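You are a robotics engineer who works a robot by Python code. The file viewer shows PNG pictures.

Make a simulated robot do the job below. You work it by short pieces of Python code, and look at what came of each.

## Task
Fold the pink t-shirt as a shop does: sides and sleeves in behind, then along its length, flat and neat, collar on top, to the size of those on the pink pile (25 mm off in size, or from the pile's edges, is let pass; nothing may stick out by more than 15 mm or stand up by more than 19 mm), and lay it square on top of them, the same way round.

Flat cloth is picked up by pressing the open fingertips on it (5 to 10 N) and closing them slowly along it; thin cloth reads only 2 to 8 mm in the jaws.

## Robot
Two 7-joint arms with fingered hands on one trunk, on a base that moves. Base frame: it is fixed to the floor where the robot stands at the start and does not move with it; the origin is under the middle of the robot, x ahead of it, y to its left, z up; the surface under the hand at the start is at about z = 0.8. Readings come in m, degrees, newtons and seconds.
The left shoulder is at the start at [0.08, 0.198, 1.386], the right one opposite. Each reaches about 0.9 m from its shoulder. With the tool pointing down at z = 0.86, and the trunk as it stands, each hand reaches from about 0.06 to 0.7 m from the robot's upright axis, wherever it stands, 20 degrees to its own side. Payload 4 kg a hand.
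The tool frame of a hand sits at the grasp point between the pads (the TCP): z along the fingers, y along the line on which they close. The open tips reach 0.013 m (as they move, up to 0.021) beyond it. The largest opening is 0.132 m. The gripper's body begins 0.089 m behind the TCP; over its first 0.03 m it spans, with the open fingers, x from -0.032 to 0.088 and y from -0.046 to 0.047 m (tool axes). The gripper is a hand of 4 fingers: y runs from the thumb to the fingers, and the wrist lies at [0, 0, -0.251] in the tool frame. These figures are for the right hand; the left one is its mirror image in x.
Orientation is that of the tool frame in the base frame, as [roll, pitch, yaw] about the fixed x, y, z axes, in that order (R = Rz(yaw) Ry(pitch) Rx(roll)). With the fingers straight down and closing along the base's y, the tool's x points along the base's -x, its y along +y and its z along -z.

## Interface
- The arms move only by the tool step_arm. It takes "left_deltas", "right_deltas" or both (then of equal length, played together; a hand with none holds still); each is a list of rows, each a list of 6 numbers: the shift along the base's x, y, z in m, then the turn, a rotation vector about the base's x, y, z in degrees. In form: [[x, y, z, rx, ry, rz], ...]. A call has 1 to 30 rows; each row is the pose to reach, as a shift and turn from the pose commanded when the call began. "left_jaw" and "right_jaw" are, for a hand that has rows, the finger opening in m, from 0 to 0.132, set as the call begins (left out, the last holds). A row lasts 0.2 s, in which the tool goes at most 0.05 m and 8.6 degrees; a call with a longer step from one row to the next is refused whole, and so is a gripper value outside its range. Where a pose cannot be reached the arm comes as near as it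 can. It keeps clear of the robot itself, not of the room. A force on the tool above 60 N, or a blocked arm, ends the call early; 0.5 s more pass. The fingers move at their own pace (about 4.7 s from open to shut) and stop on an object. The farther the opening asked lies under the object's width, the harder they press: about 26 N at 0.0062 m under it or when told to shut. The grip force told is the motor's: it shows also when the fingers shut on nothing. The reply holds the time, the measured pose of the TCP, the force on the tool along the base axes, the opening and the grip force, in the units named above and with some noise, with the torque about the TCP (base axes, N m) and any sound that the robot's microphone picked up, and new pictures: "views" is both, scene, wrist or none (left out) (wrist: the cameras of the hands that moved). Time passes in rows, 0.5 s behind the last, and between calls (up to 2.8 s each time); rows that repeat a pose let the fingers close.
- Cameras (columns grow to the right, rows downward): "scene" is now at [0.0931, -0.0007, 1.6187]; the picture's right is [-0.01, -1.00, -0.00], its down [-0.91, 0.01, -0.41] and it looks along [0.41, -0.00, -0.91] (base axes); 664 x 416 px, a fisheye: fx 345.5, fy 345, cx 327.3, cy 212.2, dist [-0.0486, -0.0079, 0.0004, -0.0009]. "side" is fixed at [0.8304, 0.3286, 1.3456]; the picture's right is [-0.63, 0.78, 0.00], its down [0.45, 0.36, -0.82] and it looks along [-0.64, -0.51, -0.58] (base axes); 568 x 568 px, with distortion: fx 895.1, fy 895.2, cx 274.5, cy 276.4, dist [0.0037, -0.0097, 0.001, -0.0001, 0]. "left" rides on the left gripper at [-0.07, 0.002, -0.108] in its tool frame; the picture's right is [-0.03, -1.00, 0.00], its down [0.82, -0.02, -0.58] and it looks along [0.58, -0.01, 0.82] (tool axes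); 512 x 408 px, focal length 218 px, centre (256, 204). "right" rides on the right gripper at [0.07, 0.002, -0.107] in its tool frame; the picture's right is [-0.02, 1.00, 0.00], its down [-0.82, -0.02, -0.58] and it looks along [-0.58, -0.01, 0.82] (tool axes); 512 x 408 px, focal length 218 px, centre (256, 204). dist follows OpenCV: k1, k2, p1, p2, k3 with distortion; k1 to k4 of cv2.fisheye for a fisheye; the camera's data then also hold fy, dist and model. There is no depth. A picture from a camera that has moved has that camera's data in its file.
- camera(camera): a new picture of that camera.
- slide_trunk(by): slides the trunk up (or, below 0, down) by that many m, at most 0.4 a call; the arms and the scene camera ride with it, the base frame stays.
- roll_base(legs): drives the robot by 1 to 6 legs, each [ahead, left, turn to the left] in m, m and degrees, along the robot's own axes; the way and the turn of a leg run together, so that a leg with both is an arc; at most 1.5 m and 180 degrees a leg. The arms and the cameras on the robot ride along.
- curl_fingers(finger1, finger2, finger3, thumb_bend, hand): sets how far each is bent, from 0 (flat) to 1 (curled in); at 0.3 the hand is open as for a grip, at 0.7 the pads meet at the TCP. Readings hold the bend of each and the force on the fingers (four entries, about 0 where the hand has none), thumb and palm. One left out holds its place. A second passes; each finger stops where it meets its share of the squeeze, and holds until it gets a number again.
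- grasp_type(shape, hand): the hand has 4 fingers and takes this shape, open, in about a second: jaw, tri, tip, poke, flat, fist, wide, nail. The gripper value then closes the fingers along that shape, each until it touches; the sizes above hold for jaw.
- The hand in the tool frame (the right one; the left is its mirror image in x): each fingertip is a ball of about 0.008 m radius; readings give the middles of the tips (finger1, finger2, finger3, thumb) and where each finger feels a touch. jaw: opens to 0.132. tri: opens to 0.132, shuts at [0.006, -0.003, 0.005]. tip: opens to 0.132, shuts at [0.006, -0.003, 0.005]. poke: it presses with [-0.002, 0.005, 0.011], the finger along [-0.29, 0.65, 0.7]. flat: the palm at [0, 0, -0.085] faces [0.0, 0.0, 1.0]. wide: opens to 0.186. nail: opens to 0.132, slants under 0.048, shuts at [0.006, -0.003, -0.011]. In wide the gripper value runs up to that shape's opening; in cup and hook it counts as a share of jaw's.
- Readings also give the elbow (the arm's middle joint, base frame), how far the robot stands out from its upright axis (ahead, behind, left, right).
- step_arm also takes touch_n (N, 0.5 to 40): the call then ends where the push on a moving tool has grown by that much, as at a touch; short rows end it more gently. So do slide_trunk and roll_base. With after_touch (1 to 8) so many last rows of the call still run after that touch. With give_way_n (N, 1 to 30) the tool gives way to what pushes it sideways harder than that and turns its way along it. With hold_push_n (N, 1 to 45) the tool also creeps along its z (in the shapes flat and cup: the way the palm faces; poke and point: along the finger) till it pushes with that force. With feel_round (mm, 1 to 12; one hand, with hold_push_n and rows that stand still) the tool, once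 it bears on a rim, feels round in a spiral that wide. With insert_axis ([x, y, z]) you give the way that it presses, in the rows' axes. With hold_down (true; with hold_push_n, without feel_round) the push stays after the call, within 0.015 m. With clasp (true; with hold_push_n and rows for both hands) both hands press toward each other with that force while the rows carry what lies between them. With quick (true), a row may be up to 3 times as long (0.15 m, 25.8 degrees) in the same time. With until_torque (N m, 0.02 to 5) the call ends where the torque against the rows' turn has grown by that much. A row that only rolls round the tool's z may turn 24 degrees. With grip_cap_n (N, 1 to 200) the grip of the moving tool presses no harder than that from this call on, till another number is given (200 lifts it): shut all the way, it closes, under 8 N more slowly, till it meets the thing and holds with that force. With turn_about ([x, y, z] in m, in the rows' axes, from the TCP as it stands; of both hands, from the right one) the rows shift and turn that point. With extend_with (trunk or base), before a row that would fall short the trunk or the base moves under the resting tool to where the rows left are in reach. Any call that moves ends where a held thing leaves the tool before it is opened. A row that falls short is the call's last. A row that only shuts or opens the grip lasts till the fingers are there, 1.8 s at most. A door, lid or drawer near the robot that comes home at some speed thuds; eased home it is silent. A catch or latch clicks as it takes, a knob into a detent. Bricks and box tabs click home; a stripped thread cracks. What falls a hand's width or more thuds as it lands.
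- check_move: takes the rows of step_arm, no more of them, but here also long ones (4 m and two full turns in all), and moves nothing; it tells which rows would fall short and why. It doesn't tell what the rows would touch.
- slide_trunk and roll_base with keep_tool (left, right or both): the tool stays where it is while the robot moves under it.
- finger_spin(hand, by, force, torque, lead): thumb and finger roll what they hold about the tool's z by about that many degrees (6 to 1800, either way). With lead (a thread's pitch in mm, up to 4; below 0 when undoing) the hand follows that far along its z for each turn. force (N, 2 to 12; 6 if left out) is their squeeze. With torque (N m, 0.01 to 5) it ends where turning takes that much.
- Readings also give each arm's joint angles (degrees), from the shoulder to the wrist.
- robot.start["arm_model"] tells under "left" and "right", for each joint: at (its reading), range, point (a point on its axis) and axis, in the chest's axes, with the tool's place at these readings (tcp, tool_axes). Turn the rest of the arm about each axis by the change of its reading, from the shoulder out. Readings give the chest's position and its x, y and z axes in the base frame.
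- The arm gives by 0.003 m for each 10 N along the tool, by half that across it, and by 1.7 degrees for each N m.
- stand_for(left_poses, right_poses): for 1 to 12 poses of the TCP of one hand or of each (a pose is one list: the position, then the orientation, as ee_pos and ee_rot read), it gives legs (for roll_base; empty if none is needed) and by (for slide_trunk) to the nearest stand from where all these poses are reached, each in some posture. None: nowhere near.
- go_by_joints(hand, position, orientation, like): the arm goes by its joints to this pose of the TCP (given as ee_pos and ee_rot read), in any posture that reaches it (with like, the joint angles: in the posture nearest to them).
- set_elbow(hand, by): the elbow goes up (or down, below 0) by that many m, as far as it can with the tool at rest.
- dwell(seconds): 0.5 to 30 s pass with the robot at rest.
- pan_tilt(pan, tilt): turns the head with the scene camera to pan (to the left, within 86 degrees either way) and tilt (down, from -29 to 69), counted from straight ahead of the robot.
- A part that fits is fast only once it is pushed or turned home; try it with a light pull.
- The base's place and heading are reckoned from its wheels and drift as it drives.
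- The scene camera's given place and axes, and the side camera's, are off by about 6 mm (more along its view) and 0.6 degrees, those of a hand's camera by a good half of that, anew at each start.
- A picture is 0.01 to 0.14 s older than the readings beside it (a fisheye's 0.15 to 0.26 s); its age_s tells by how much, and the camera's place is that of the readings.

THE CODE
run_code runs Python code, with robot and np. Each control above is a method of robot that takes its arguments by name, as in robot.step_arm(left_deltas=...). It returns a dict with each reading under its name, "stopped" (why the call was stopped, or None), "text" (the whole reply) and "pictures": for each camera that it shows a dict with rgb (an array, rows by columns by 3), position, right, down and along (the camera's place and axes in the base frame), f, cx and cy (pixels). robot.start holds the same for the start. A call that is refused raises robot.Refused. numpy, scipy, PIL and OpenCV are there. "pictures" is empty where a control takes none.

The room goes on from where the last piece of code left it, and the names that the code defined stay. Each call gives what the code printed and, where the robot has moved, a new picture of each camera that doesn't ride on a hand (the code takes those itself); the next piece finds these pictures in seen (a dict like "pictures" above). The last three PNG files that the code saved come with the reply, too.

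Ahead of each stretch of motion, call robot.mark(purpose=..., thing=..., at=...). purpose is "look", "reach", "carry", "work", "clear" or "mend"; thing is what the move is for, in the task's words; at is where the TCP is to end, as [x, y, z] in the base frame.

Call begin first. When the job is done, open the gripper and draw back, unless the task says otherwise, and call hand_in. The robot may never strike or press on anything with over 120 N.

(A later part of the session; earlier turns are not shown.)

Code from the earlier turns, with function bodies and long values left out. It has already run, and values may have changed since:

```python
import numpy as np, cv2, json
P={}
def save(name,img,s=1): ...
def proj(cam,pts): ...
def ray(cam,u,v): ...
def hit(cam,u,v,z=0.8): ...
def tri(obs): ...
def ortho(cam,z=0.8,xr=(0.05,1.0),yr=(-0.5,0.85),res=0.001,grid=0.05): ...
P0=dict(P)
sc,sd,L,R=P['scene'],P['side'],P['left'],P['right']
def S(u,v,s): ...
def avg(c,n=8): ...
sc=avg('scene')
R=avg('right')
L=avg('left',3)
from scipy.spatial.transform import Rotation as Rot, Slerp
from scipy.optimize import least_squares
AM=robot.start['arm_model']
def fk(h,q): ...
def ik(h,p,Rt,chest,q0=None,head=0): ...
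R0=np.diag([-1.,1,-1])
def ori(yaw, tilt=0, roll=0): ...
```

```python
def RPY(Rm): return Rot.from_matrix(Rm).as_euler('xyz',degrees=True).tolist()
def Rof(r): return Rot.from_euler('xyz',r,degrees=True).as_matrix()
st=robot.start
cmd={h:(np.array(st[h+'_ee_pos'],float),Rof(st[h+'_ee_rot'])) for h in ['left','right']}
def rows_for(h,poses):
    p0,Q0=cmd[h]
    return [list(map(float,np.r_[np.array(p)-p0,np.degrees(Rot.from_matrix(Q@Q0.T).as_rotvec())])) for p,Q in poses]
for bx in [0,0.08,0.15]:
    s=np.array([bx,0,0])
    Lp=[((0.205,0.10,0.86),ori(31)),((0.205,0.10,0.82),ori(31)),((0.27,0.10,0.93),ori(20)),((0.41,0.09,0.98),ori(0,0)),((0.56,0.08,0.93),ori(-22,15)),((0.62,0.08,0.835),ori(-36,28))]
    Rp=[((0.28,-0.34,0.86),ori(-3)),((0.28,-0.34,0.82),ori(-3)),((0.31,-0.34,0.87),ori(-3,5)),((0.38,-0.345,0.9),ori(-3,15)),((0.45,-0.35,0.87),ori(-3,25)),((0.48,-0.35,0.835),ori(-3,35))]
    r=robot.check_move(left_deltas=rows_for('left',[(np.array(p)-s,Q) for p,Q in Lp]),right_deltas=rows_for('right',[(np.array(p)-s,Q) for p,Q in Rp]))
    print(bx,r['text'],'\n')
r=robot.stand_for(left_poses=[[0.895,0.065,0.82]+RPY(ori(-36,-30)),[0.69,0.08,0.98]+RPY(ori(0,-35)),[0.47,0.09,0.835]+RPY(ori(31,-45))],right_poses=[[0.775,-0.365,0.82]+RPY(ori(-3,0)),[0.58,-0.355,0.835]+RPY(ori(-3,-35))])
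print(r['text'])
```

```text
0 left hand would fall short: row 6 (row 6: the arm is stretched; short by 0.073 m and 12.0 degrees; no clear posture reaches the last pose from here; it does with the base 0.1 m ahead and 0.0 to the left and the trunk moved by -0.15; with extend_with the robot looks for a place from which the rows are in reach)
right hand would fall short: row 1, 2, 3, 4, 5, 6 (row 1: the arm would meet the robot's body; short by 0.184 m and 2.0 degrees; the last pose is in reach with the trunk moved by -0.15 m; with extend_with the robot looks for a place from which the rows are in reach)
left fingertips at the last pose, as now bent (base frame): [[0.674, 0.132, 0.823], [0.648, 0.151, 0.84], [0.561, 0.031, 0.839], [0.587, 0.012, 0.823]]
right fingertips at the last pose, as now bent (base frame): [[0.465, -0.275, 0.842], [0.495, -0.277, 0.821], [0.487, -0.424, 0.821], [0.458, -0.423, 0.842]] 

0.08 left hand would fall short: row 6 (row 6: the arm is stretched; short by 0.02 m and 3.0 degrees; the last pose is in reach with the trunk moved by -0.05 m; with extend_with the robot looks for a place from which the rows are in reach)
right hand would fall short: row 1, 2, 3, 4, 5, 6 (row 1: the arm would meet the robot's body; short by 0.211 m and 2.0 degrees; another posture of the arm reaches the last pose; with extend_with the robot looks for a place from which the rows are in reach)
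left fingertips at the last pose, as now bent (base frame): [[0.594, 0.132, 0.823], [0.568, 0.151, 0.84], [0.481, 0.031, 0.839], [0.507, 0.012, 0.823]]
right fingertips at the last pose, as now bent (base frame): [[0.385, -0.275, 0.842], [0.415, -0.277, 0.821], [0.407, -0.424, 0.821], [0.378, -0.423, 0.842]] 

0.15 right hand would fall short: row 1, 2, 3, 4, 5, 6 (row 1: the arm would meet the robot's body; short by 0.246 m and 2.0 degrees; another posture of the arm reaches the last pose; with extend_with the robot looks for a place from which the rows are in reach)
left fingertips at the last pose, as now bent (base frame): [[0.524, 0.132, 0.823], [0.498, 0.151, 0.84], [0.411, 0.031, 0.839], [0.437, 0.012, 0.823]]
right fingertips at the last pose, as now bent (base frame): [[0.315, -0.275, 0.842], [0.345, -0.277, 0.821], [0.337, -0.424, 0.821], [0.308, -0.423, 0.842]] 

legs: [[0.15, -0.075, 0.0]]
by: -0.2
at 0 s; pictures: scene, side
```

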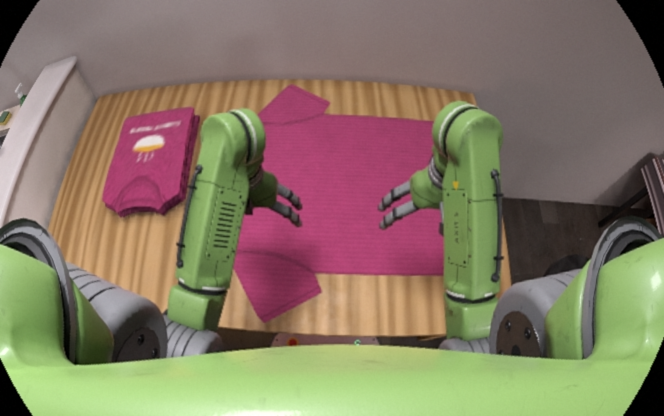

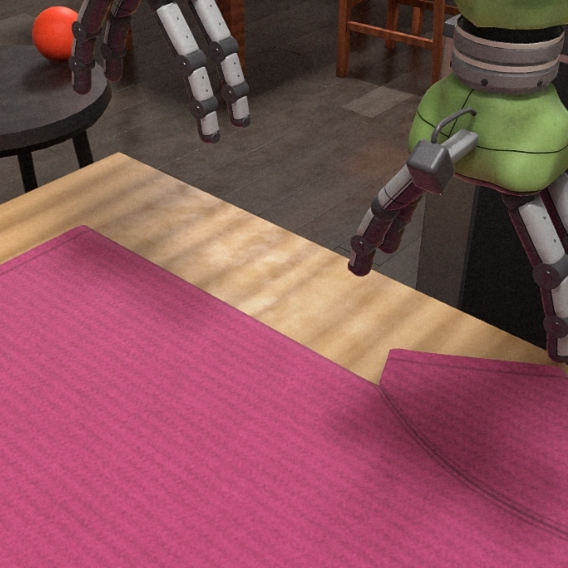

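```python
def chk(Lp,Rp,s=(0,0,0),short=True):
    s=np.array(s);kw={}
    if Lp: kw['left_deltas']=rows_for('left',[(np.array(p)-s,Q) for p,Q in Lp])
    if Rp: kw['right_deltas']=rows_for('right',[(np.array(p)-s,Q) for p,Q in Rp])
    r=robot.check_move(**kw)
    t=[l[:230] for l in r['text'].split('\n') if 'fingertips' not in l]
    return '\n'.join(t)
for s in [(0,0,0),(0,-0.1,0),(0.08,-0.1,0),(0.15,-0.075,0),(0.15,-0.12,0),(0.15,-0.15,0)]:
    Lp=[(np.array([0.32,0.15,0.9])+s,ori(15)),((0.205,0.10,0.86),ori(31)),((0.205,0.10,0.82),ori(31)),((0.27,0.10,0.93),ori(20)),((0.41,0.09,0.98),ori(0,0)),((0.56,0.08,0.93),ori(-22,15)),((0.62,0.08,0.835),ori(-36,28))]
    Rp=[(np.array([0.33,-0.19,0.9])+s,ori(0)),((0.28,-0.34,0.86),ori(-3)),((0.28,-0.34,0.82),ori(-3)),((0.31,-0.34,0.87),ori(-3,5)),((0.38,-0.345,0.9),ori(-3,15)),((0.45,-0.35,0.87),ori(-3,25)),((0.48,-0.35,0.835),ori(-3,35))]
    print(s,chk(Lp,Rp,s),'\n')
```

```text
(0, 0, 0) left hand would fall short: row 7 (row 7: the arm is stretched; short by 0.073 m and 12.0 degrees; no clear posture reaches the last pose from here; it does with the base 0.1 m ahead and 0.0 to the left and the trunk moved by -0.1
right hand would fall short: row 2, 7 (row 2: the arm would meet the robot's body; short by 0.122 m and 3.0 degrees; the last pose is in reach with the trunk moved by -0.15 m; with extend_with the robot looks for a place from whic 

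(0, -0.1, 0) left hand would fall short: row 7 (row 7: the arm is stretched; short by 0.06 m and 10.0 degrees; the last pose is in reach with the trunk moved by -0.25 m; with extend_with the robot looks for a place from which the rows are in r
right hand would fall short: row 2 (row 2: the arm would meet the robot's body; short by 0.027 m and 1.0 degrees; another posture of the arm reaches the last pose; with extend_with the robot looks for a place from which the rows a 

(0.08, -0.1, 0) right hand would fall short: row 2, 3, 4, 5, 6 (row 2: the arm would meet the robot's body; short by 0.065 m and 1.0 degrees; another posture of the arm reaches the last pose; with extend_with the robot looks for a place from whic 

(0.15, -0.075, 0) left hand would fall short: row 2, 3 (row 2: joint 1 at its end (1 is at the shoulder); short by 0.018 m and 1.0 degrees; another posture of the arm reaches the last pose; with extend_with the robot looks for a place from which th
right hand would fall short: row 2, 3, 4, 5, 6, 7 (row 2: the arm would meet the robot's body; short by 0.139 m and 2.0 degrees; another posture of the arm reaches the last pose; with extend_with the robot looks for a place from w 

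(0.15, -0.12, 0) left hand would fall short: row 2, 3, 4, 5 (row 2: the arm would meet the robot's body; short by 0.072 m and 4.0 degrees; another posture of the arm reaches the last pose; with extend_with the robot looks for a place from which th
right hand would fall short: row 2, 3, 4, 5, 6 (row 2: the arm would meet the robot's body; short by 0.069 m and 0.0 degrees; another posture of the arm reaches the last pose; with extend_with the robot looks for a place from whic 

(0.15, -0.15, 0) left hand would fall short: row 2, 3, 4, 5, 6 (row 2: the arm would meet the robot's body; short by 0.124 m and 7.0 degrees; another posture of the arm reaches the last pose; with extend_with the robot looks for a place from which
at 0 s; pictures: scene, side
```

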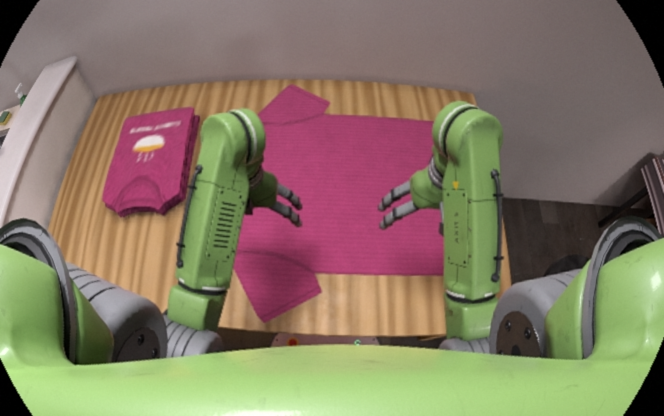

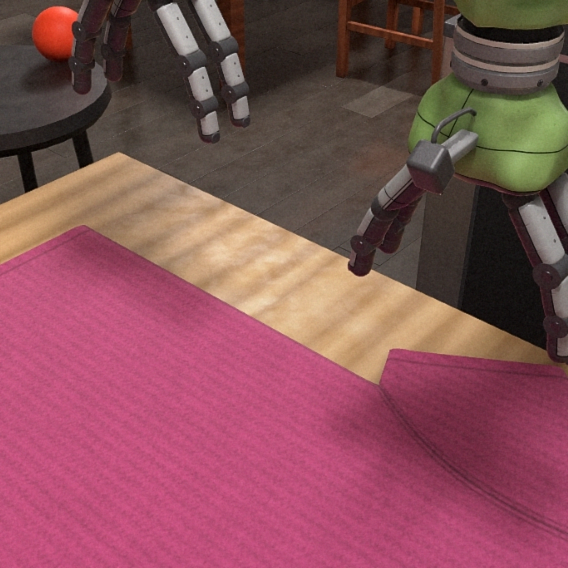

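```python
TH=-2.75
O=np.array([0.526,-0.398]);bu=np.array([np.cos(np.radians(TH)),np.sin(np.radians(TH))]);av=np.array([-bu[1],bu[0]])
def W(u,v,z=0.8): return np.r_[O+u*bu+v*av,z]
def UV(p): d=np.array(p[:2])-O; return np.array([d@bu,d@av])
for n,p in dict(hemN=(0.283,-0.386),hemF=(0.771,-0.410),apN=(0.298,0.026),apF=(0.790,0),lowN=(0.250,0.009),lowF=(0.840,-0.017),tipN=(0.168,0.147),tipF=(0.932,0.111),shN=(0.340,0.255),colF=(0.638,0.294)).items(): print(n,UV(p))
def tcp_from(pt,Q,xo):   # pt: middle between the pinching tips; xo: tool x of that pair
    return np.array(pt)-Q@np.array([xo,0,0.005])
def arc(u0,v0,u1,v1,z0,z1,h,yaw0,yaw1,t0,t1,xo,n):
    out=[]
    for i in range(n+1):
        s=i/n;a=np.pi*s;k=(1-np.cos(a))/2
        Q=ori(yaw0+(yaw1-yaw0)*s,t0+(t1-t0)*s)
        out.append((tcp_from(W(u0+(u1-u0)*k,v0+(v1-v0)*k,z0+(z1-z0)*k+h*np.sin(a)),Q,xo),Q))
    return out
La=arc(-0.349,0.499,0.072,0.499,0.812,0.825,0.16,TH+33,TH-33,0,25,-0.018,6)
Ra=arc(-0.233,0.06,-0.044,0.06,0.812,0.825,0.07,TH,TH,0,35,-0.018,6)
print([p for p,Q in La],[p for p,Q in Ra])
def chk2(Lp,Rp,s,head=0):
    Rc=Rot.from_euler('z',head,degrees=True).as_matrix();s=np.array(s)
    f=lambda PP:[(Rc.T@(np.array(p)-s),Rc.T@Q) for p,Q in PP]
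    return chk(f(Lp),f(Rp))
for s in [(0.03,-0.12,0),(0.03,-0.14,0),(0.05,-0.13,0),(0.07,-0.13,0),(0.07,-0.11,0),(0.05,-0.13,0.04)]:
    up=np.array([0,0,0.05])
    t=chk2([(La[0][0]+up,La[0][1])]+La,[(Ra[0][0]+up,Ra[0][1])]+Ra,s)
    print(s,t,'\n')
```

```text
hemN [-0.2433  0.0003]
hemF [ 0.2453 -0.0002]
apN [-0.2481  0.4126]
apF [0.2446 0.4102]
lowN [-0.2952  0.3933]
lowF [0.2954 0.3956]
tipN [-0.3837  0.5272]
tipF [0.3811 0.5279]
shN [-0.2171  0.6433]
colF [0.0787 0.6966]
[array([0.1858, 0.1081, 0.817 ]), array([0.2129, 0.11  , 0.8992]), array([0.2896, 0.1097, 0.9614]), array([0.3951, 0.1079, 0.9873]), array([0.5014, 0.1058, 0.9703]), array([0.58  , 0.1046, 0.9152]), array([0.6103, 0.1053, 0.8371])] [array([ 0.2782, -0.326 ,  0.817 ]), array([ 0.2914, -0.3267,  0.8547]), array([ 0.3267, -0.3284,  0.8844]), array([ 0.3749, -0.3307,  0.8987]), array([ 0.4232, -0.333 ,  0.8941]), array([ 0.459 , -0.3347,  0.8723]), array([ 0.4731, -0.3354,  0.8394])]
(0.03, -0.12, 0) left hand would fall short: row 1, 2, 3, 4, 5, 8 (row 1: the arm would meet the robot's body; short by 0.05 m and 6.0 degrees; the last pose is in reach with the trunk moved by -0.05 m; with extend_with the robot looks for a place 

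(0.03, -0.14, 0) left hand would fall short: row 1, 2, 3, 4, 5, 6, 8 (row 1: the arm would meet the robot's body; short by 0.083 m and 9.0 degrees; the last pose is in reach with the trunk moved by -0.05 m; with extend_with the robot looks for a p 

(0.05, -0.13, 0) left hand would fall short: row 1, 2, 3, 4, 5, 8 (row 1: the arm would meet the robot's body; short by 0.075 m and 8.0 degrees; the last pose is in reach with the trunk moved by -0.15 m; with extend_with the robot looks for a plac 

(0.07, -0.13, 0) left hand would fall short: row 1, 2, 3, 4, 5 (row 1: the arm would meet the robot's body; short by 0.084 m and 8.0 degrees; another posture of the arm reaches the last pose; with extend_with the robot looks for a place from which 

(0.07, -0.11, 0) left hand would fall short: row 1, 2, 3, 4, 5 (row 1: the arm would meet the robot's body; short by 0.043 m and 4.0 degrees; another posture of the arm reaches the last pose; with extend_with the robot looks for a place from which
right hand would fall short: row 1, 2, 3 (row 1: the arm would meet the robot's body; short by 0.02 m and 0.0 degrees; another posture of the arm reaches the last pose; with extend_with the robot looks for a place from which the r 

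(0.05, -0.13, 0.04) left hand would fall short: row 1, 2, 3, 4, 5, 8 (row 1: the arm would meet the robot's body; short by 0.08 m and 7.0 degrees; the last pose is in reach with the trunk moved by -0.05 m; with extend_with the robot looks for a place
at 0 s; pictures: scene, side
```

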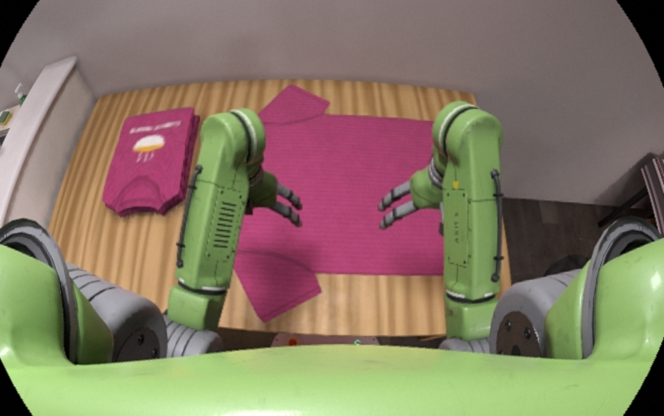

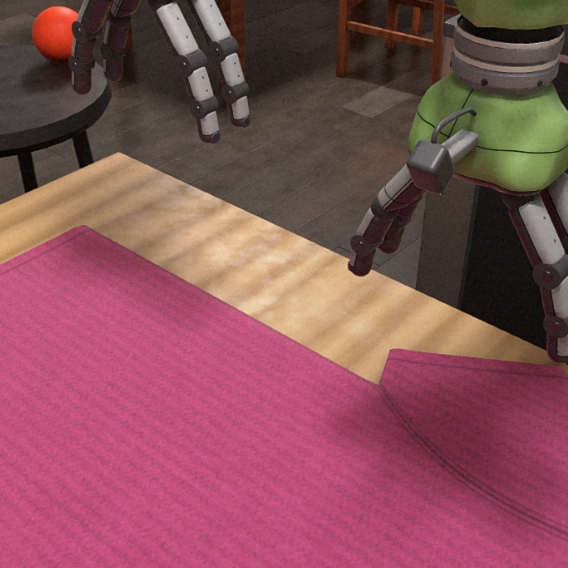

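```python
import re
def brief(t):
    o=[]
    for l in t.split('\n'):
        m=re.match(r'(\w+) hand would fall short: row ([\d, ]+) \(row \d+: ([^;]+);([^;]+);',l)
        if m:o.append(m.group(1)[0]+':'+m.group(2).replace(' ','')+' '+m.group(3)[-12:]+m.group(4))
        else:o.append(l[:60])
    return ' | '.join(o)
up=np.array([0,0,0.05])
for bx in [0,0.04,0.07]:
  for by in [-0.085,-0.1]:
    for hd in [0,6]:
        s=(bx,by,0)
        print(s,hd,brief(chk2([(La[0][0]+up,La[0][1])]+La,[(Ra[0][0]+up,Ra[0][1])]+Ra,s,hd)))
```

```text
(0, -0.085, 0) 0 l:8 is stretched short by 0.06 m and 9.0 degrees | r:1 robot's body short by 0.062 m and 1.0 degrees
(0, -0.085, 0) 6 l:8 is stretched short by 0.083 m and 12.0 degrees | r:1,2,3,4,5,6,7,8 robot's body short by 0.118 m and 4.0 degrees
(0, -0.1, 0) 0 l:3,8 robot's body short by 0.074 m and 10.0 degrees | r:1 robot's body short by 0.019 m and 0.0 degrees
(0, -0.1, 0) 6 l:8 is stretched short by 0.083 m and 12.0 degrees | r:1,2 robot's body short by 0.095 m and 3.0 degrees
(0.04, -0.085, 0) 0 l:8 is stretched short by 0.018 m and 2.0 degrees | r:1,2,3 robot's body short by 0.079 m and 1.0 degrees
(0.04, -0.085, 0) 6 l:8 is stretched short by 0.041 m and 6.0 degrees | r:1,2,3,4,5,6,7,8 robot's body short by 0.129 m and 4.0 degrees
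(0.04, -0.1, 0) 0 l:1,2,3,4,8 robot's body short by 0.01 m and 1.0 degrees | r:1,2,3,4 robot's body short by 0.041 m and 0.0 degrees
(0.04, -0.1, 0) 6 l:8 is stretched short by 0.039 m and 5.0 degrees | r:1,2,3,4 robot's body short by 0.106 m and 4.0 degrees
(0.07, -0.085, 0) 0 r:1,2,3,4 robot's body short by 0.093 m and 1.0 degrees
(0.07, -0.085, 0) 6 l:8 is stretched short by 0.01 m and 1.0 degrees | r:1,2,3,4,5,6,7,8 robot's body short by 0.139 m and 4.0 degrees
(0.07, -0.1, 0) 0 l:1,2,3,4 robot's body short by 0.02 m and 2.0 degrees | r:1,2,3,4,5 robot's body short by 0.055 m and 0.0 degrees
(0.07, -0.1, 0) 6 l:8 is stretched short by 0.008 m and 1.0 degrees | r:1,2,3,4,5,6,7,8 robot's body short by 0.114 m and 4.0 degrees
at 0 s; pictures: scene, side
```

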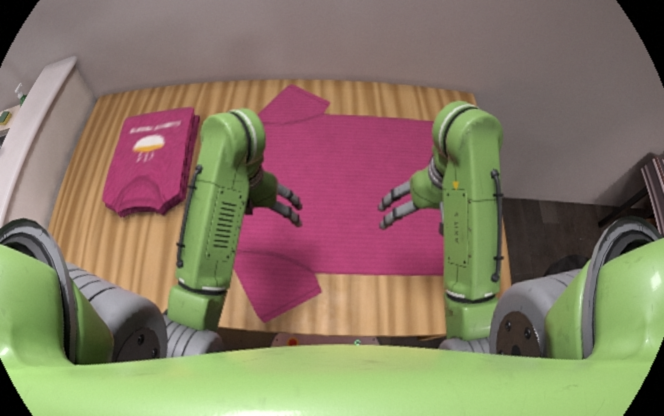

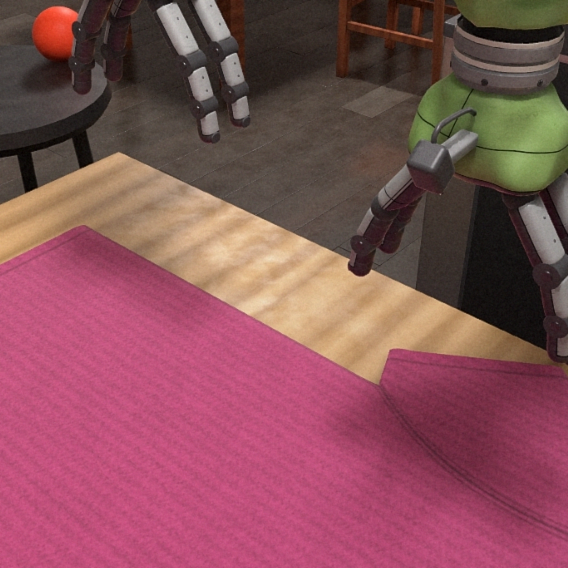

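```python
Tuv=np.array([-0.383,0.5275]);Wuv=np.array([-0.295,0.394])
c=(Wuv-Tuv)/np.linalg.norm(Wuv-Tuv);nn=np.array([-c[1],c[0]]);print(c,nn,np.degrees(np.arctan2(c[0],-c[1])))
pc=Tuv+0.055*c+0.012*nn;print(pc)
La=arc(pc[0],pc[1],-0.278-pc[0],pc[1],0.812,0.825,0.15,TH+33,TH-33,0,25,-0.018,6)
Ra=arc(-0.233,0.066,-0.044,0.066,0.812,0.825,0.07,TH,TH,0,35,-0.018,6)
up=np.array([0,0,0.03])
for bx in [0.02,0.05]:
  for by in [-0.07,-0.085,-0.1]:
    for hd in [-4,-8,-12]:
        s=(bx,by,0)
        print(s,hd,brief(chk2([(La[0][0]+up,La[0][1])]+La,[(Ra[0][0]+up,Ra[0][1])]+Ra,s,hd)))
```

```text
[ 0.5504 -0.8349] [0.8349 0.5504] 33.3919135155517
[-0.3427  0.4882]
(0.02, -0.07, 0) -4 l:8 is stretched short by 0.019 m and 3.0 degrees | r:1,2 robot's body short by 0.04 m and 0.0 degrees
(0.02, -0.07, 0) -8 l:8 is stretched short by 0.005 m and 1.0 degrees
(0.02, -0.07, 0) -12 l:3,4,5,6,7,8 robot's body short by 0.057 m and 8.0 degrees | r:8 is stretched short by 0.006 m and 1.0 degrees
(0.02, -0.085, 0) -4 l:8 is stretched short by 0.017 m and 2.0 degrees
(0.02, -0.085, 0) -8 l:3,4,5,6,7,8 robot's body short by 0.08 m and 12.0 degrees
(0.02, -0.085, 0) -12 l:1,2,3,4,5,6,7,8 robot's body short by 0.029 m and 4.0 degrees | r:8 is stretched short by 0.006 m and 1.0 degrees
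(0.02, -0.1, 0) -4 l:1,2,3,4,5,6,8 robot's body short by 0.008 m and 1.0 degrees
(0.02, -0.1, 0) -8 l:1,2,3,4,5,6,7,8 robot's body short by 0.039 m and 5.0 degrees
(0.02, -0.1, 0) -12 l:1,2,3,4,5,6,7,8 robot's body short by 0.063 m and 9.0 degrees | r:8 is stretched short by 0.006 m and 1.0 degrees
(0.05, -0.07, 0) -4 r:1,2,3 robot's body short by 0.062 m and 0.0 degrees
(0.05, -0.07, 0) -8 every row is in reach
(0.05, -0.07, 0) -12 l:3,4,5,6,7,8 robot's body short by 0.037 m and 5.0 degrees
(0.05, -0.085, 0) -4 r:1 robot's body short by 0.011 m and 0.0 degrees
(0.05, -0.085, 0) -8 l:3,4,5,6,7,8 robot's body short by 0.074 m and 11.0 degrees
(0.05, -0.085, 0) -12 l:1,2,3,4,5,6,7,8 robot's body short by 0.024 m and 3.0 degrees
(0.05, -0.1, 0) -4 l:1,2,3,4,5,6 robot's body short by 0.012 m and 1.0 degrees
(0.05, -0.1, 0) -8 l:1,2,3,4,5,6,7,8 robot's body short by 0.039 m and 5.0 degrees
(0.05, -0.1, 0) -12 l:1,2,3,4,5,6,7,8 robot's body short by 0.061 m and 8.0 degrees
at 0 s; pictures: scene, side
```

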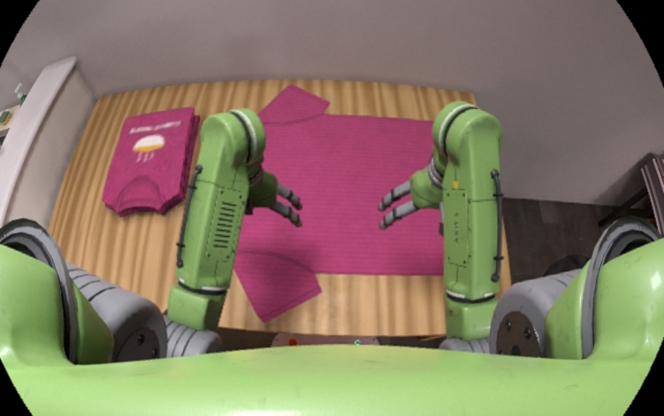

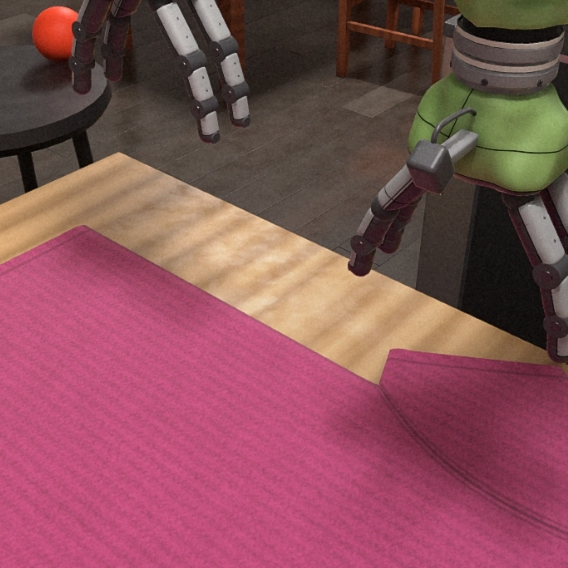

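```python
last=None
def sync(r):
    global last
    last=r
    for h in ['left','right']:
        cmd[h]=(np.array(r[h+'_ee_pos'],float),Rof(r[h+'_ee_rot']))
def rep(r,hs=('left','right')):
    print('t',r['clock'],'stopped',r['stopped'],'base',r.get('robot x, y, heading'),'chest',r.get('chest position'))
    for h in hs:
        print(' ',h,r[h+'_ee_pos'],r[h+'_ee_rot'],'F',r[h+'_force'],'w',r[h+'_width'],'g',r[h+'_grip_force'],'ff',r[h+'_finger forces'],'q',r[h+'_joint angles'])
robot.mark(purpose='reach',thing='near sleeve and hem corner of the pink t-shirt',at=La[0][0].tolist())
r=robot.roll_base(legs=[[0.0446,-0.0692,-7.5]])
sync(r);rep(r);print(r['text'][-400:])
up=np.array([0,0,0.04])
print(chk([(La[0][0]+up,La[0][1])]+La,[(Ra[0][0]+up,Ra[0][1])]+Ra))
sc=avg('scene',4);R=avg('right',2);L=avg('left',2)
save('o_scene.png',ortho(sc));save('o_r.png',ortho(R));save('o_l.png',ortho(L))
```

```text
t 1.7 stopped None base [0.0393, -0.069, -7.0] chest [0.044, -0.0774, 1.386]
  left [0.4216, 0.0062, 0.9983] [179.8, -0.3, 173.0] F [0.2, 1.5, 0.8] w 0.132 g 0.1 ff [0.0, 0.1, 0.1, 0.0, 0.0, 0.0] q [-13.5, -51.9, 88.8, 75.1, 121.1, 146.6, -135.4]
  right [0.3605, -0.2986, 1.0407] [179.7, -0.3, 172.7] F [-1.0, -1.0, 0.6] w 0.132 g 0.0 ff [0.0, 0.0, 0.0, 0.1, 0.1, 0.0] q [-3.4, -60.2, 93.7, 84.5, 105.9, 163.9, 19.4]
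38, 0.005]]
right_joint angles: [-3.4, -60.2, 93.7, 84.5, 105.9, 163.9, 19.4]
right_elbow: [0.072, -0.277, 1.183]
trunk travel left (down, up): [-0.796, 0.044]
robot x, y, heading: [0.0393, -0.069, -7.0]
stands out: [0.46, 0.28, 0.29, 0.28]
chest position: [0.044, -0.0774, 1.386]
chest axes: [[0.9923, -0.1241, -0.0032], [0.1241, 0.9923, 0.0035], [0.0027, -0.0038, 1.0]]
head pan, tilt: [-0.5, 65.9]
every row is in reach
at 2 s; pictures: scene, side, o_scene.png, o_r.png, o_l.png
```

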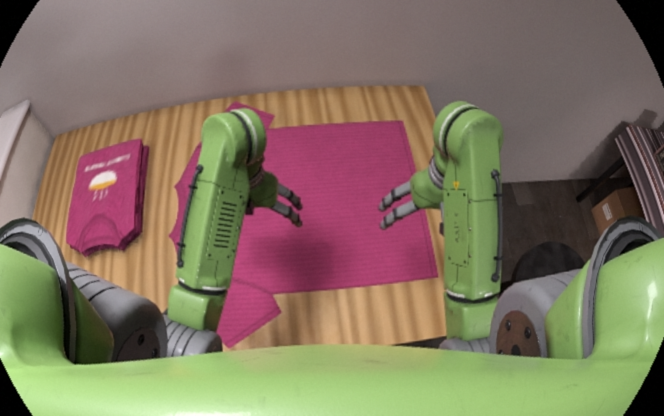

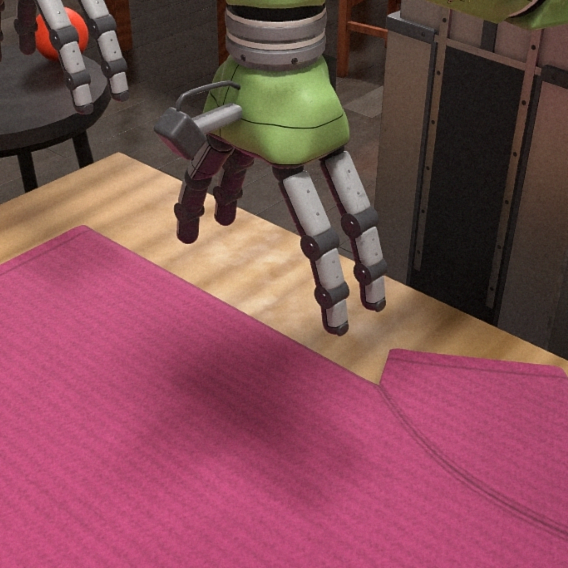

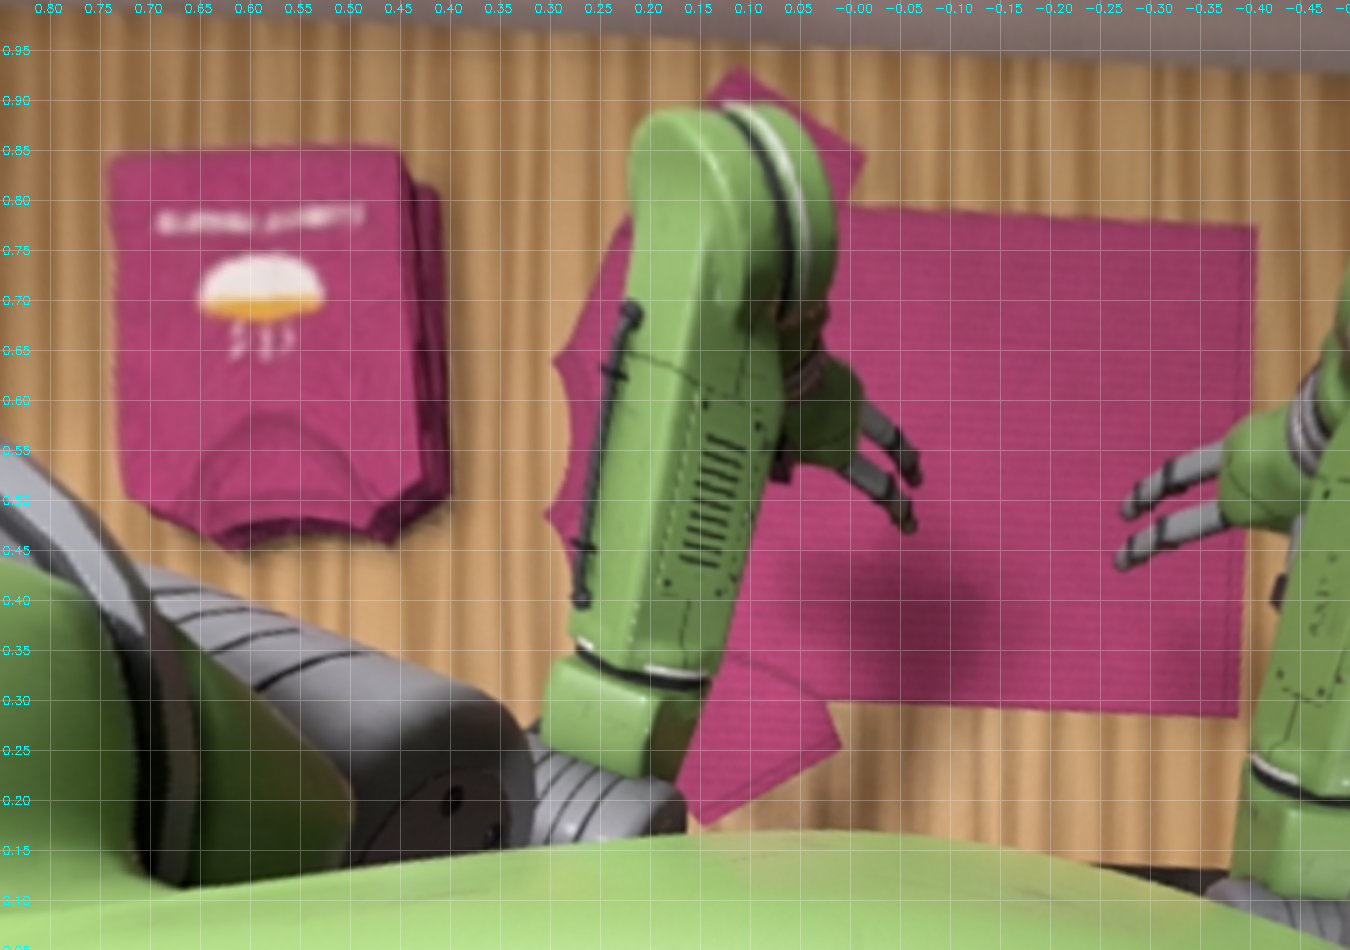

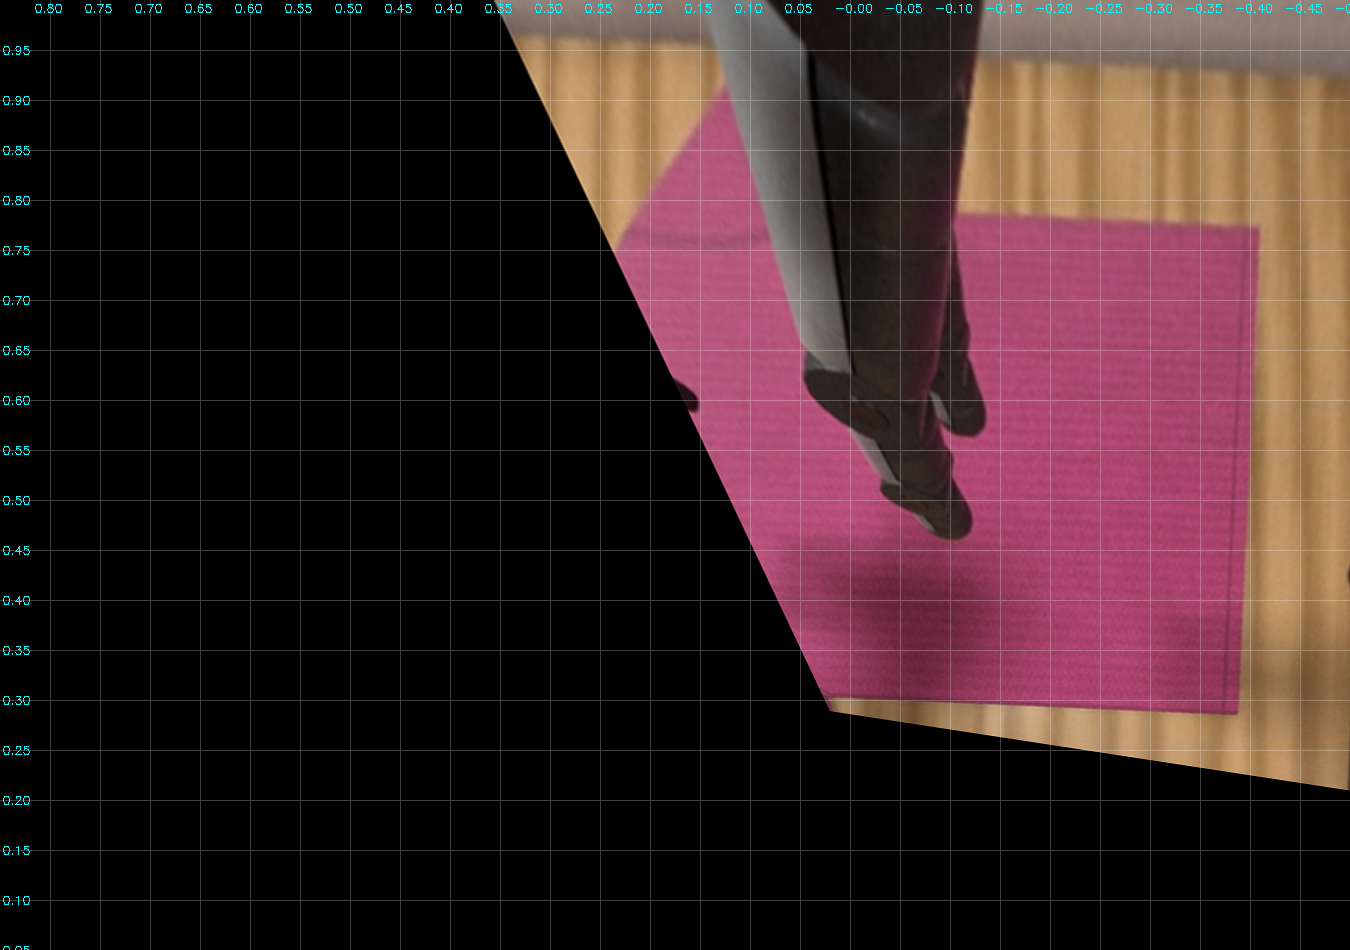

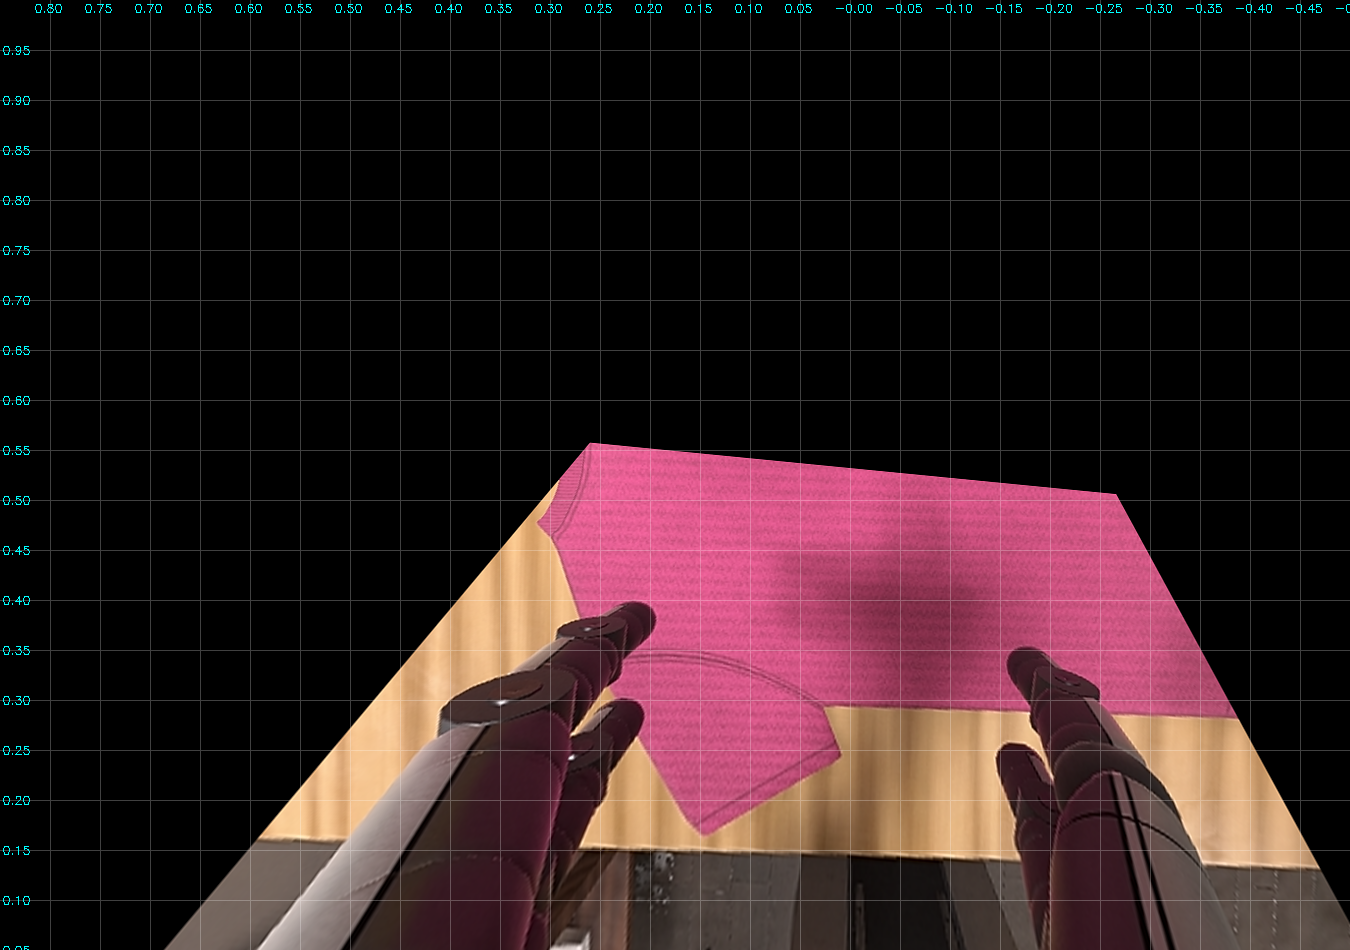

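```python
from scipy.interpolate import CubicSpline
from scipy.spatial.transform import RotationSpline
def path(h,wps,n,ease=True,start=None):
    p0,Q0=start or cmd[h]
    ps=np.array([p0]+[np.array(p,float) for p,Q in wps]);Qs=Rot.from_matrix([Q0]+[Q for p,Q in wps])
    d=np.linalg.norm(np.diff(ps,axis=0),axis=1)+0.15*np.array([(Qs[i+1]*Qs[i].inv()).magnitude() for i in range(len(ps)-1)])+1e-6
    t=np.r_[0,np.cumsum(d)]/d.sum()
    s=np.arange(1,n+1)/n
    if ease: s=0.4*s+0.6*(1-np.cos(np.pi*s))/2
    s=np.clip(s,0,1);t[-1]=1
    cs=CubicSpline(t,ps,bc_type='natural');sl=Slerp(t,Qs)
    return [(cs(x),sl(x).as_matrix()) for x in s]
def go(Lp=None,Rp=None,check=True,**kw):
    a={}
    if Lp: a['left_deltas']=rows_for('left',Lp)
    if Rp: a['right_deltas']=rows_for('right',Rp)
    if check:
        t=robot.check_move(**a)['text']
        if 'every row is in reach' not in t:
            print('CHECK:',t);raise RuntimeError('not in reach')
    r=robot.step_arm(**a,**kw)
    old=dict(cmd);sync(r)
    plain=not any(k in kw for k in ['touch_n','hold_push_n','give_way_n']) and r['stopped'] is None
    for h,PP in [('left',Lp),('right',Rp)]:
        if PP and plain and np.linalg.norm(PP[-1][0]-cmd[h][0])<0.006: cmd[h]=(np.array(PP[-1][0]),PP[-1][1])
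        if not PP and np.linalg.norm(old[h][0]-cmd[h][0])<0.006: cmd[h]=old[h]
    rep(r,[h for h,PP in [('left',Lp),('right',Rp)] if PP])
    return r
def tips(r,h):
    return np.array(r[h+'_ee_pos'])+np.array(r[h+'_fingertips'])@Rof(r[h+'_ee_rot']).T
def pics(name='w.png',s=1.5,marks=None,cams=('left','right')):
    global PC
    PC={c:robot.camera(camera=c)['pictures'][c] for c in cams}
    ims=[]
    for c in cams:
        im=cv2.resize(PC[c]['rgb'],None,fx=s,fy=s,interpolation=cv2.INTER_CUBIC)
        if marks and c in marks:
            for u,v in proj(PC[c],marks[c]):
                if np.isfinite(u): cv2.circle(im,(int((u+.5)*s),int((v+.5)*s)),4,(0,255,255),1)
        ims.append(im)
    save(name,np.hstack(ims))
QL=ori(TH+33.4);QR=ori(TH)
pL=tcp_from(W(*pc,0.855),QL,-0.018);pR=tcp_from(W(-0.232,0.0435,0.855),QR,-0.018)
robot.mark(purpose='reach',thing='near sleeve cuff and hem corner of the pink t-shirt',at=[pL[0],pL[1],0.82])
r=go(path('left',[((0.31,0.03,0.905),ori(12)),(pL,QL)],15),path('right',[((0.32,-0.315,0.93),ori(-5)),(pR,QR)],15),left_jaw=0.046,right_jaw=0.046)
print(r['left_fingertips'],r['right_fingertips'])
mk={h:np.c_[tips(r,h)[:,:2],np.full(4,0.801)] for h in ['left','right']}
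pics(marks=mk)
```

```text
CHECK: right hand would fall short: row 12, 14, 15 (row 12: the arm would meet the robot's body; short by 0.005 m and 0.0 degrees; the last pose is in reach with the trunk moved by -0.05 m; with extend_with the robot looks for a place from which the rows are in reach)
left fingertips at the last pose, as now bent (base frame): [[0.167, 0.173, 0.856], [0.136, 0.155, 0.855], [0.211, 0.028, 0.856], [0.242, 0.046, 0.856]]
right fingertips at the last pose, as now bent (base frame): [[0.261, -0.264, 0.857], [0.297, -0.266, 0.857], [0.29, -0.414, 0.857], [0.254, -0.412, 0.857]]
Traceback (most recent call last):
  File "code11", line 46, in <module>
    r=go(path('left',[((0.31,0.03,0.905),ori(12)),(pL,QL)],15),path('right',[((0.32,-0.315,0.93),ori(-5)),(pR,QR)],15),left_jaw=0.046,right_jaw=0.046)
  File "code11", line 21, in go
    print('CHECK:',t);raise RuntimeError('not in reach')
                      ^^^^^^^^^^^^^^^^^^^^^^^^^^^^^^^^^^
RuntimeError: not in reach
at 2 s; pictures: scene, side
```

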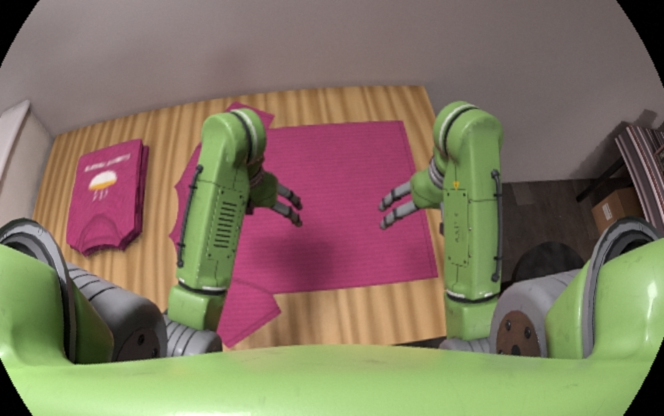

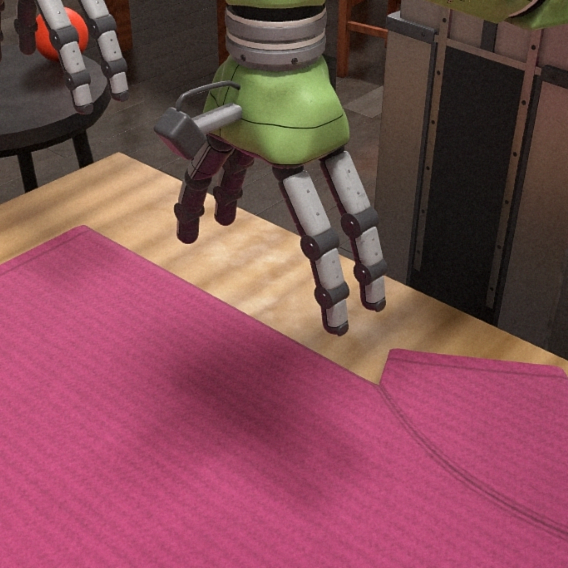

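```python
pL=tcp_from(W(*pc,0.838),QL,-0.018);pR=tcp_from(W(-0.232,0.0435,0.838),QR,-0.018)
for via in [(0.32,-0.305,0.90),(0.33,-0.31,0.88),(0.31,-0.30,0.88)]:
    Rp=path('right',[(via,ori(-5)),(pR,QR)],15)
    print(via,chk(None,Rp+[(pR-np.array([0,0,0.022]),QR)]))
```

```text
(0.32, -0.305, 0.9) right hand would fall short: row 13, 14, 15, 16 (row 13: the arm would meet the robot's body; short by 0.005 m and 0.0 degrees; the last pose is in reach with the trunk moved by -0.1 m; with extend_with the robot looks for a place
(0.33, -0.31, 0.88) right hand would fall short: row 13, 14, 15, 16 (row 13: the arm would meet the robot's body; short by 0.004 m and 0.0 degrees; the last pose is in reach with the trunk moved by -0.1 m; with extend_with the robot looks for a place
(0.31, -0.3, 0.88) right hand would fall short: row 14, 15, 16 (row 14: the arm would meet the robot's body; short by 0.011 m and 0.0 degrees; the last pose is in reach with the trunk moved by -0.1 m; with extend_with the robot looks for a place fro
at 2 s; pictures: scene, side
```

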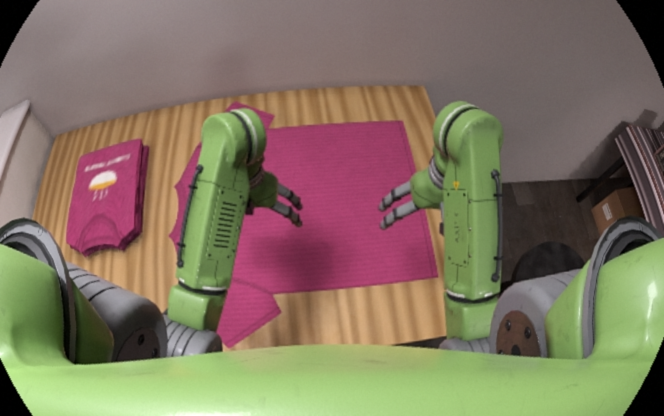

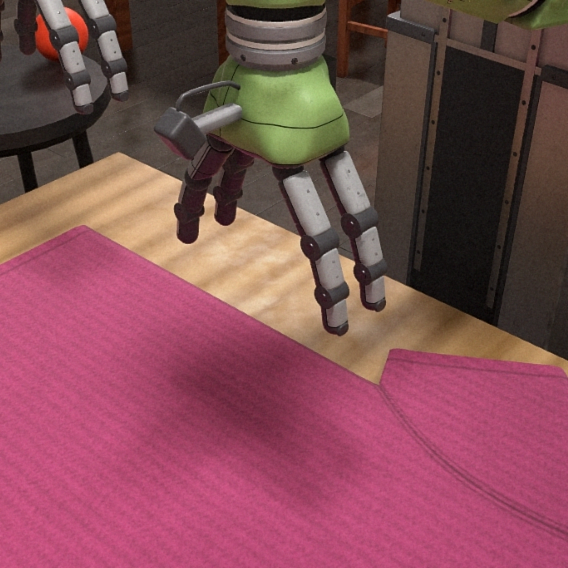

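```python
QL=ori(TH+33.4,2);QR=ori(TH,5)
pL=tcp_from(W(*pc,0.838),QL,-0.018);pR=tcp_from(W(-0.232,0.0455,0.838),QR,-0.018)
Lp=path('left',[((0.31,0.03,0.895),ori(12)),(pL,QL)],16);Rp=path('right',[((0.32,-0.308,0.91),ori(-5,4)),(pR,QR)],16)
dn=np.array([0,0,0.024])
La=arc(pc[0],pc[1],-0.278-pc[0],pc[1],0.812,0.825,0.15,TH+33,TH-33,2,25,-0.018,6)
Ra=arc(-0.232,0.066,-0.044,0.066,0.812,0.825,0.07,TH,TH,5,35,-0.018,6)
t=chk(Lp+[(pL-dn,QL)]+La,Rp+[(pR-dn,QR)]+Ra);print(t)
if 'every row' in t:
    robot.mark(purpose='reach',thing='near sleeve cuff and hem corner of the pink t-shirt',at=[pL[0],pL[1],0.82])
    r=go(Lp,Rp,left_jaw=0.046,right_jaw=0.046)
    print(r['left_fingertips'],r['right_fingertips'])
    mk={h:np.c_[tips(r,h)[:,:2],np.full(4,0.801)] for h in ['left','right']}
    pics(marks=mk)
```

```text
left hand would fall short: row 20, 21 (row 20: the arm would meet the robot's body; short by 0.096 m and 12.0 degrees; another posture of the arm reaches the last pose; with extend_with the robot looks for a place from which the 
right hand would fall short: row 15 (row 15: the arm would meet the robot's body; short by 0.01 m and 0.0 degrees; another posture of the arm reaches the last pose; with extend_with the robot looks for a place from which the rows
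at 2 s; pictures: scene, side
```

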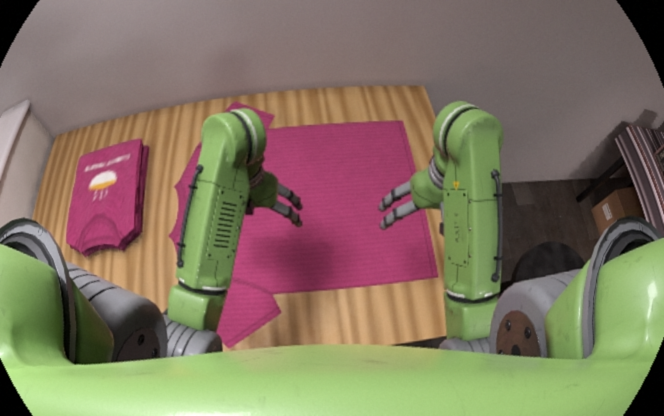

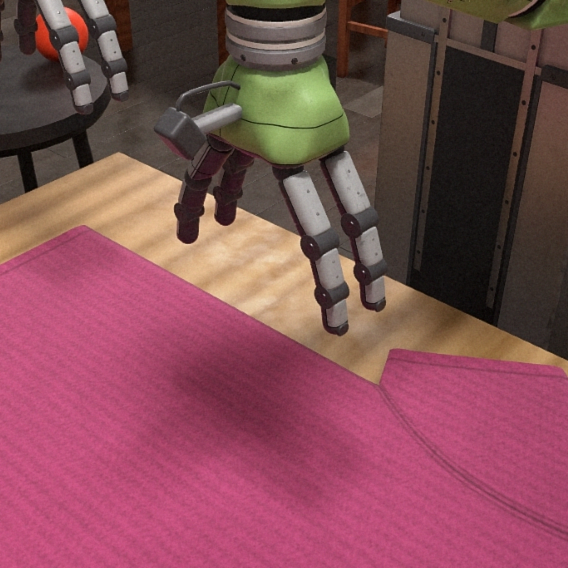

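```python
for tl in [5,8]:
  for v in [0.04,0.046,0.052]:
    QR=ori(TH,tl);pR=tcp_from(W(-0.232,v,0.838),QR,-0.018)
    Rp=path('right',[((0.32,-0.30,0.90),ori(-5,6,-2)),(pR,QR)],16)
    print(tl,v,brief(chk(None,Rp+[(pR-dn,QR)]+Ra)))
def arc(u0,v0,u1,v1,z0,z1,h,yaw0,yaw1,t0,t1,xo,n,lean=0,tp=1,ss=None):
    out=[]
    for s in (ss if ss is not None else np.arange(n+1)/n):
        a=np.pi*s;k=(1-np.cos(a))/2
        Q=Rot.from_euler('x',lean*np.sin(a)**0.7 if 0<s<1 else 0,degrees=True).as_matrix()@ori(yaw0+(yaw1-yaw0)*s,t0+(t1-t0)*s**tp)
        out.append((tcp_from(W(u0+(u1-u0)*k,v0+(v1-v0)*k,z0+(z1-z0)*k+h*np.sin(a)),Q,xo),Q))
    return out
for lean in [0,4,8]:
  for tp in [1,2]:
    La=arc(pc[0],pc[1],-0.278-pc[0],pc[1],0.812,0.825,0.15,TH+33,TH-33,2,25,-0.018,12,lean,tp)
    print(lean,tp,brief(chk(Lp+[(pL-dn,QL)]+La,None)))
```

```text
5 0.04 r:15 robot's body short by 0.01 m and 0.0 degrees
5 0.046 r:15 robot's body short by 0.004 m and 0.0 degrees
5 0.052 every row is in reach
8 0.04 r:15 robot's body short by 0.006 m and 0.0 degrees
8 0.046 r:16 robot's body short by 0.007 m and 0.0 degrees
8 0.052 every row is in reach
0 1 l:20,21,22,23 robot's body short by 0.004 m and 1.0 degrees
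0 2 every row is in reach
4 1 every row is in reach
4 2 every row is in reach
8 1 every row is in reach
8 2 every row is in reach
at 2 s; pictures: scene, side
```

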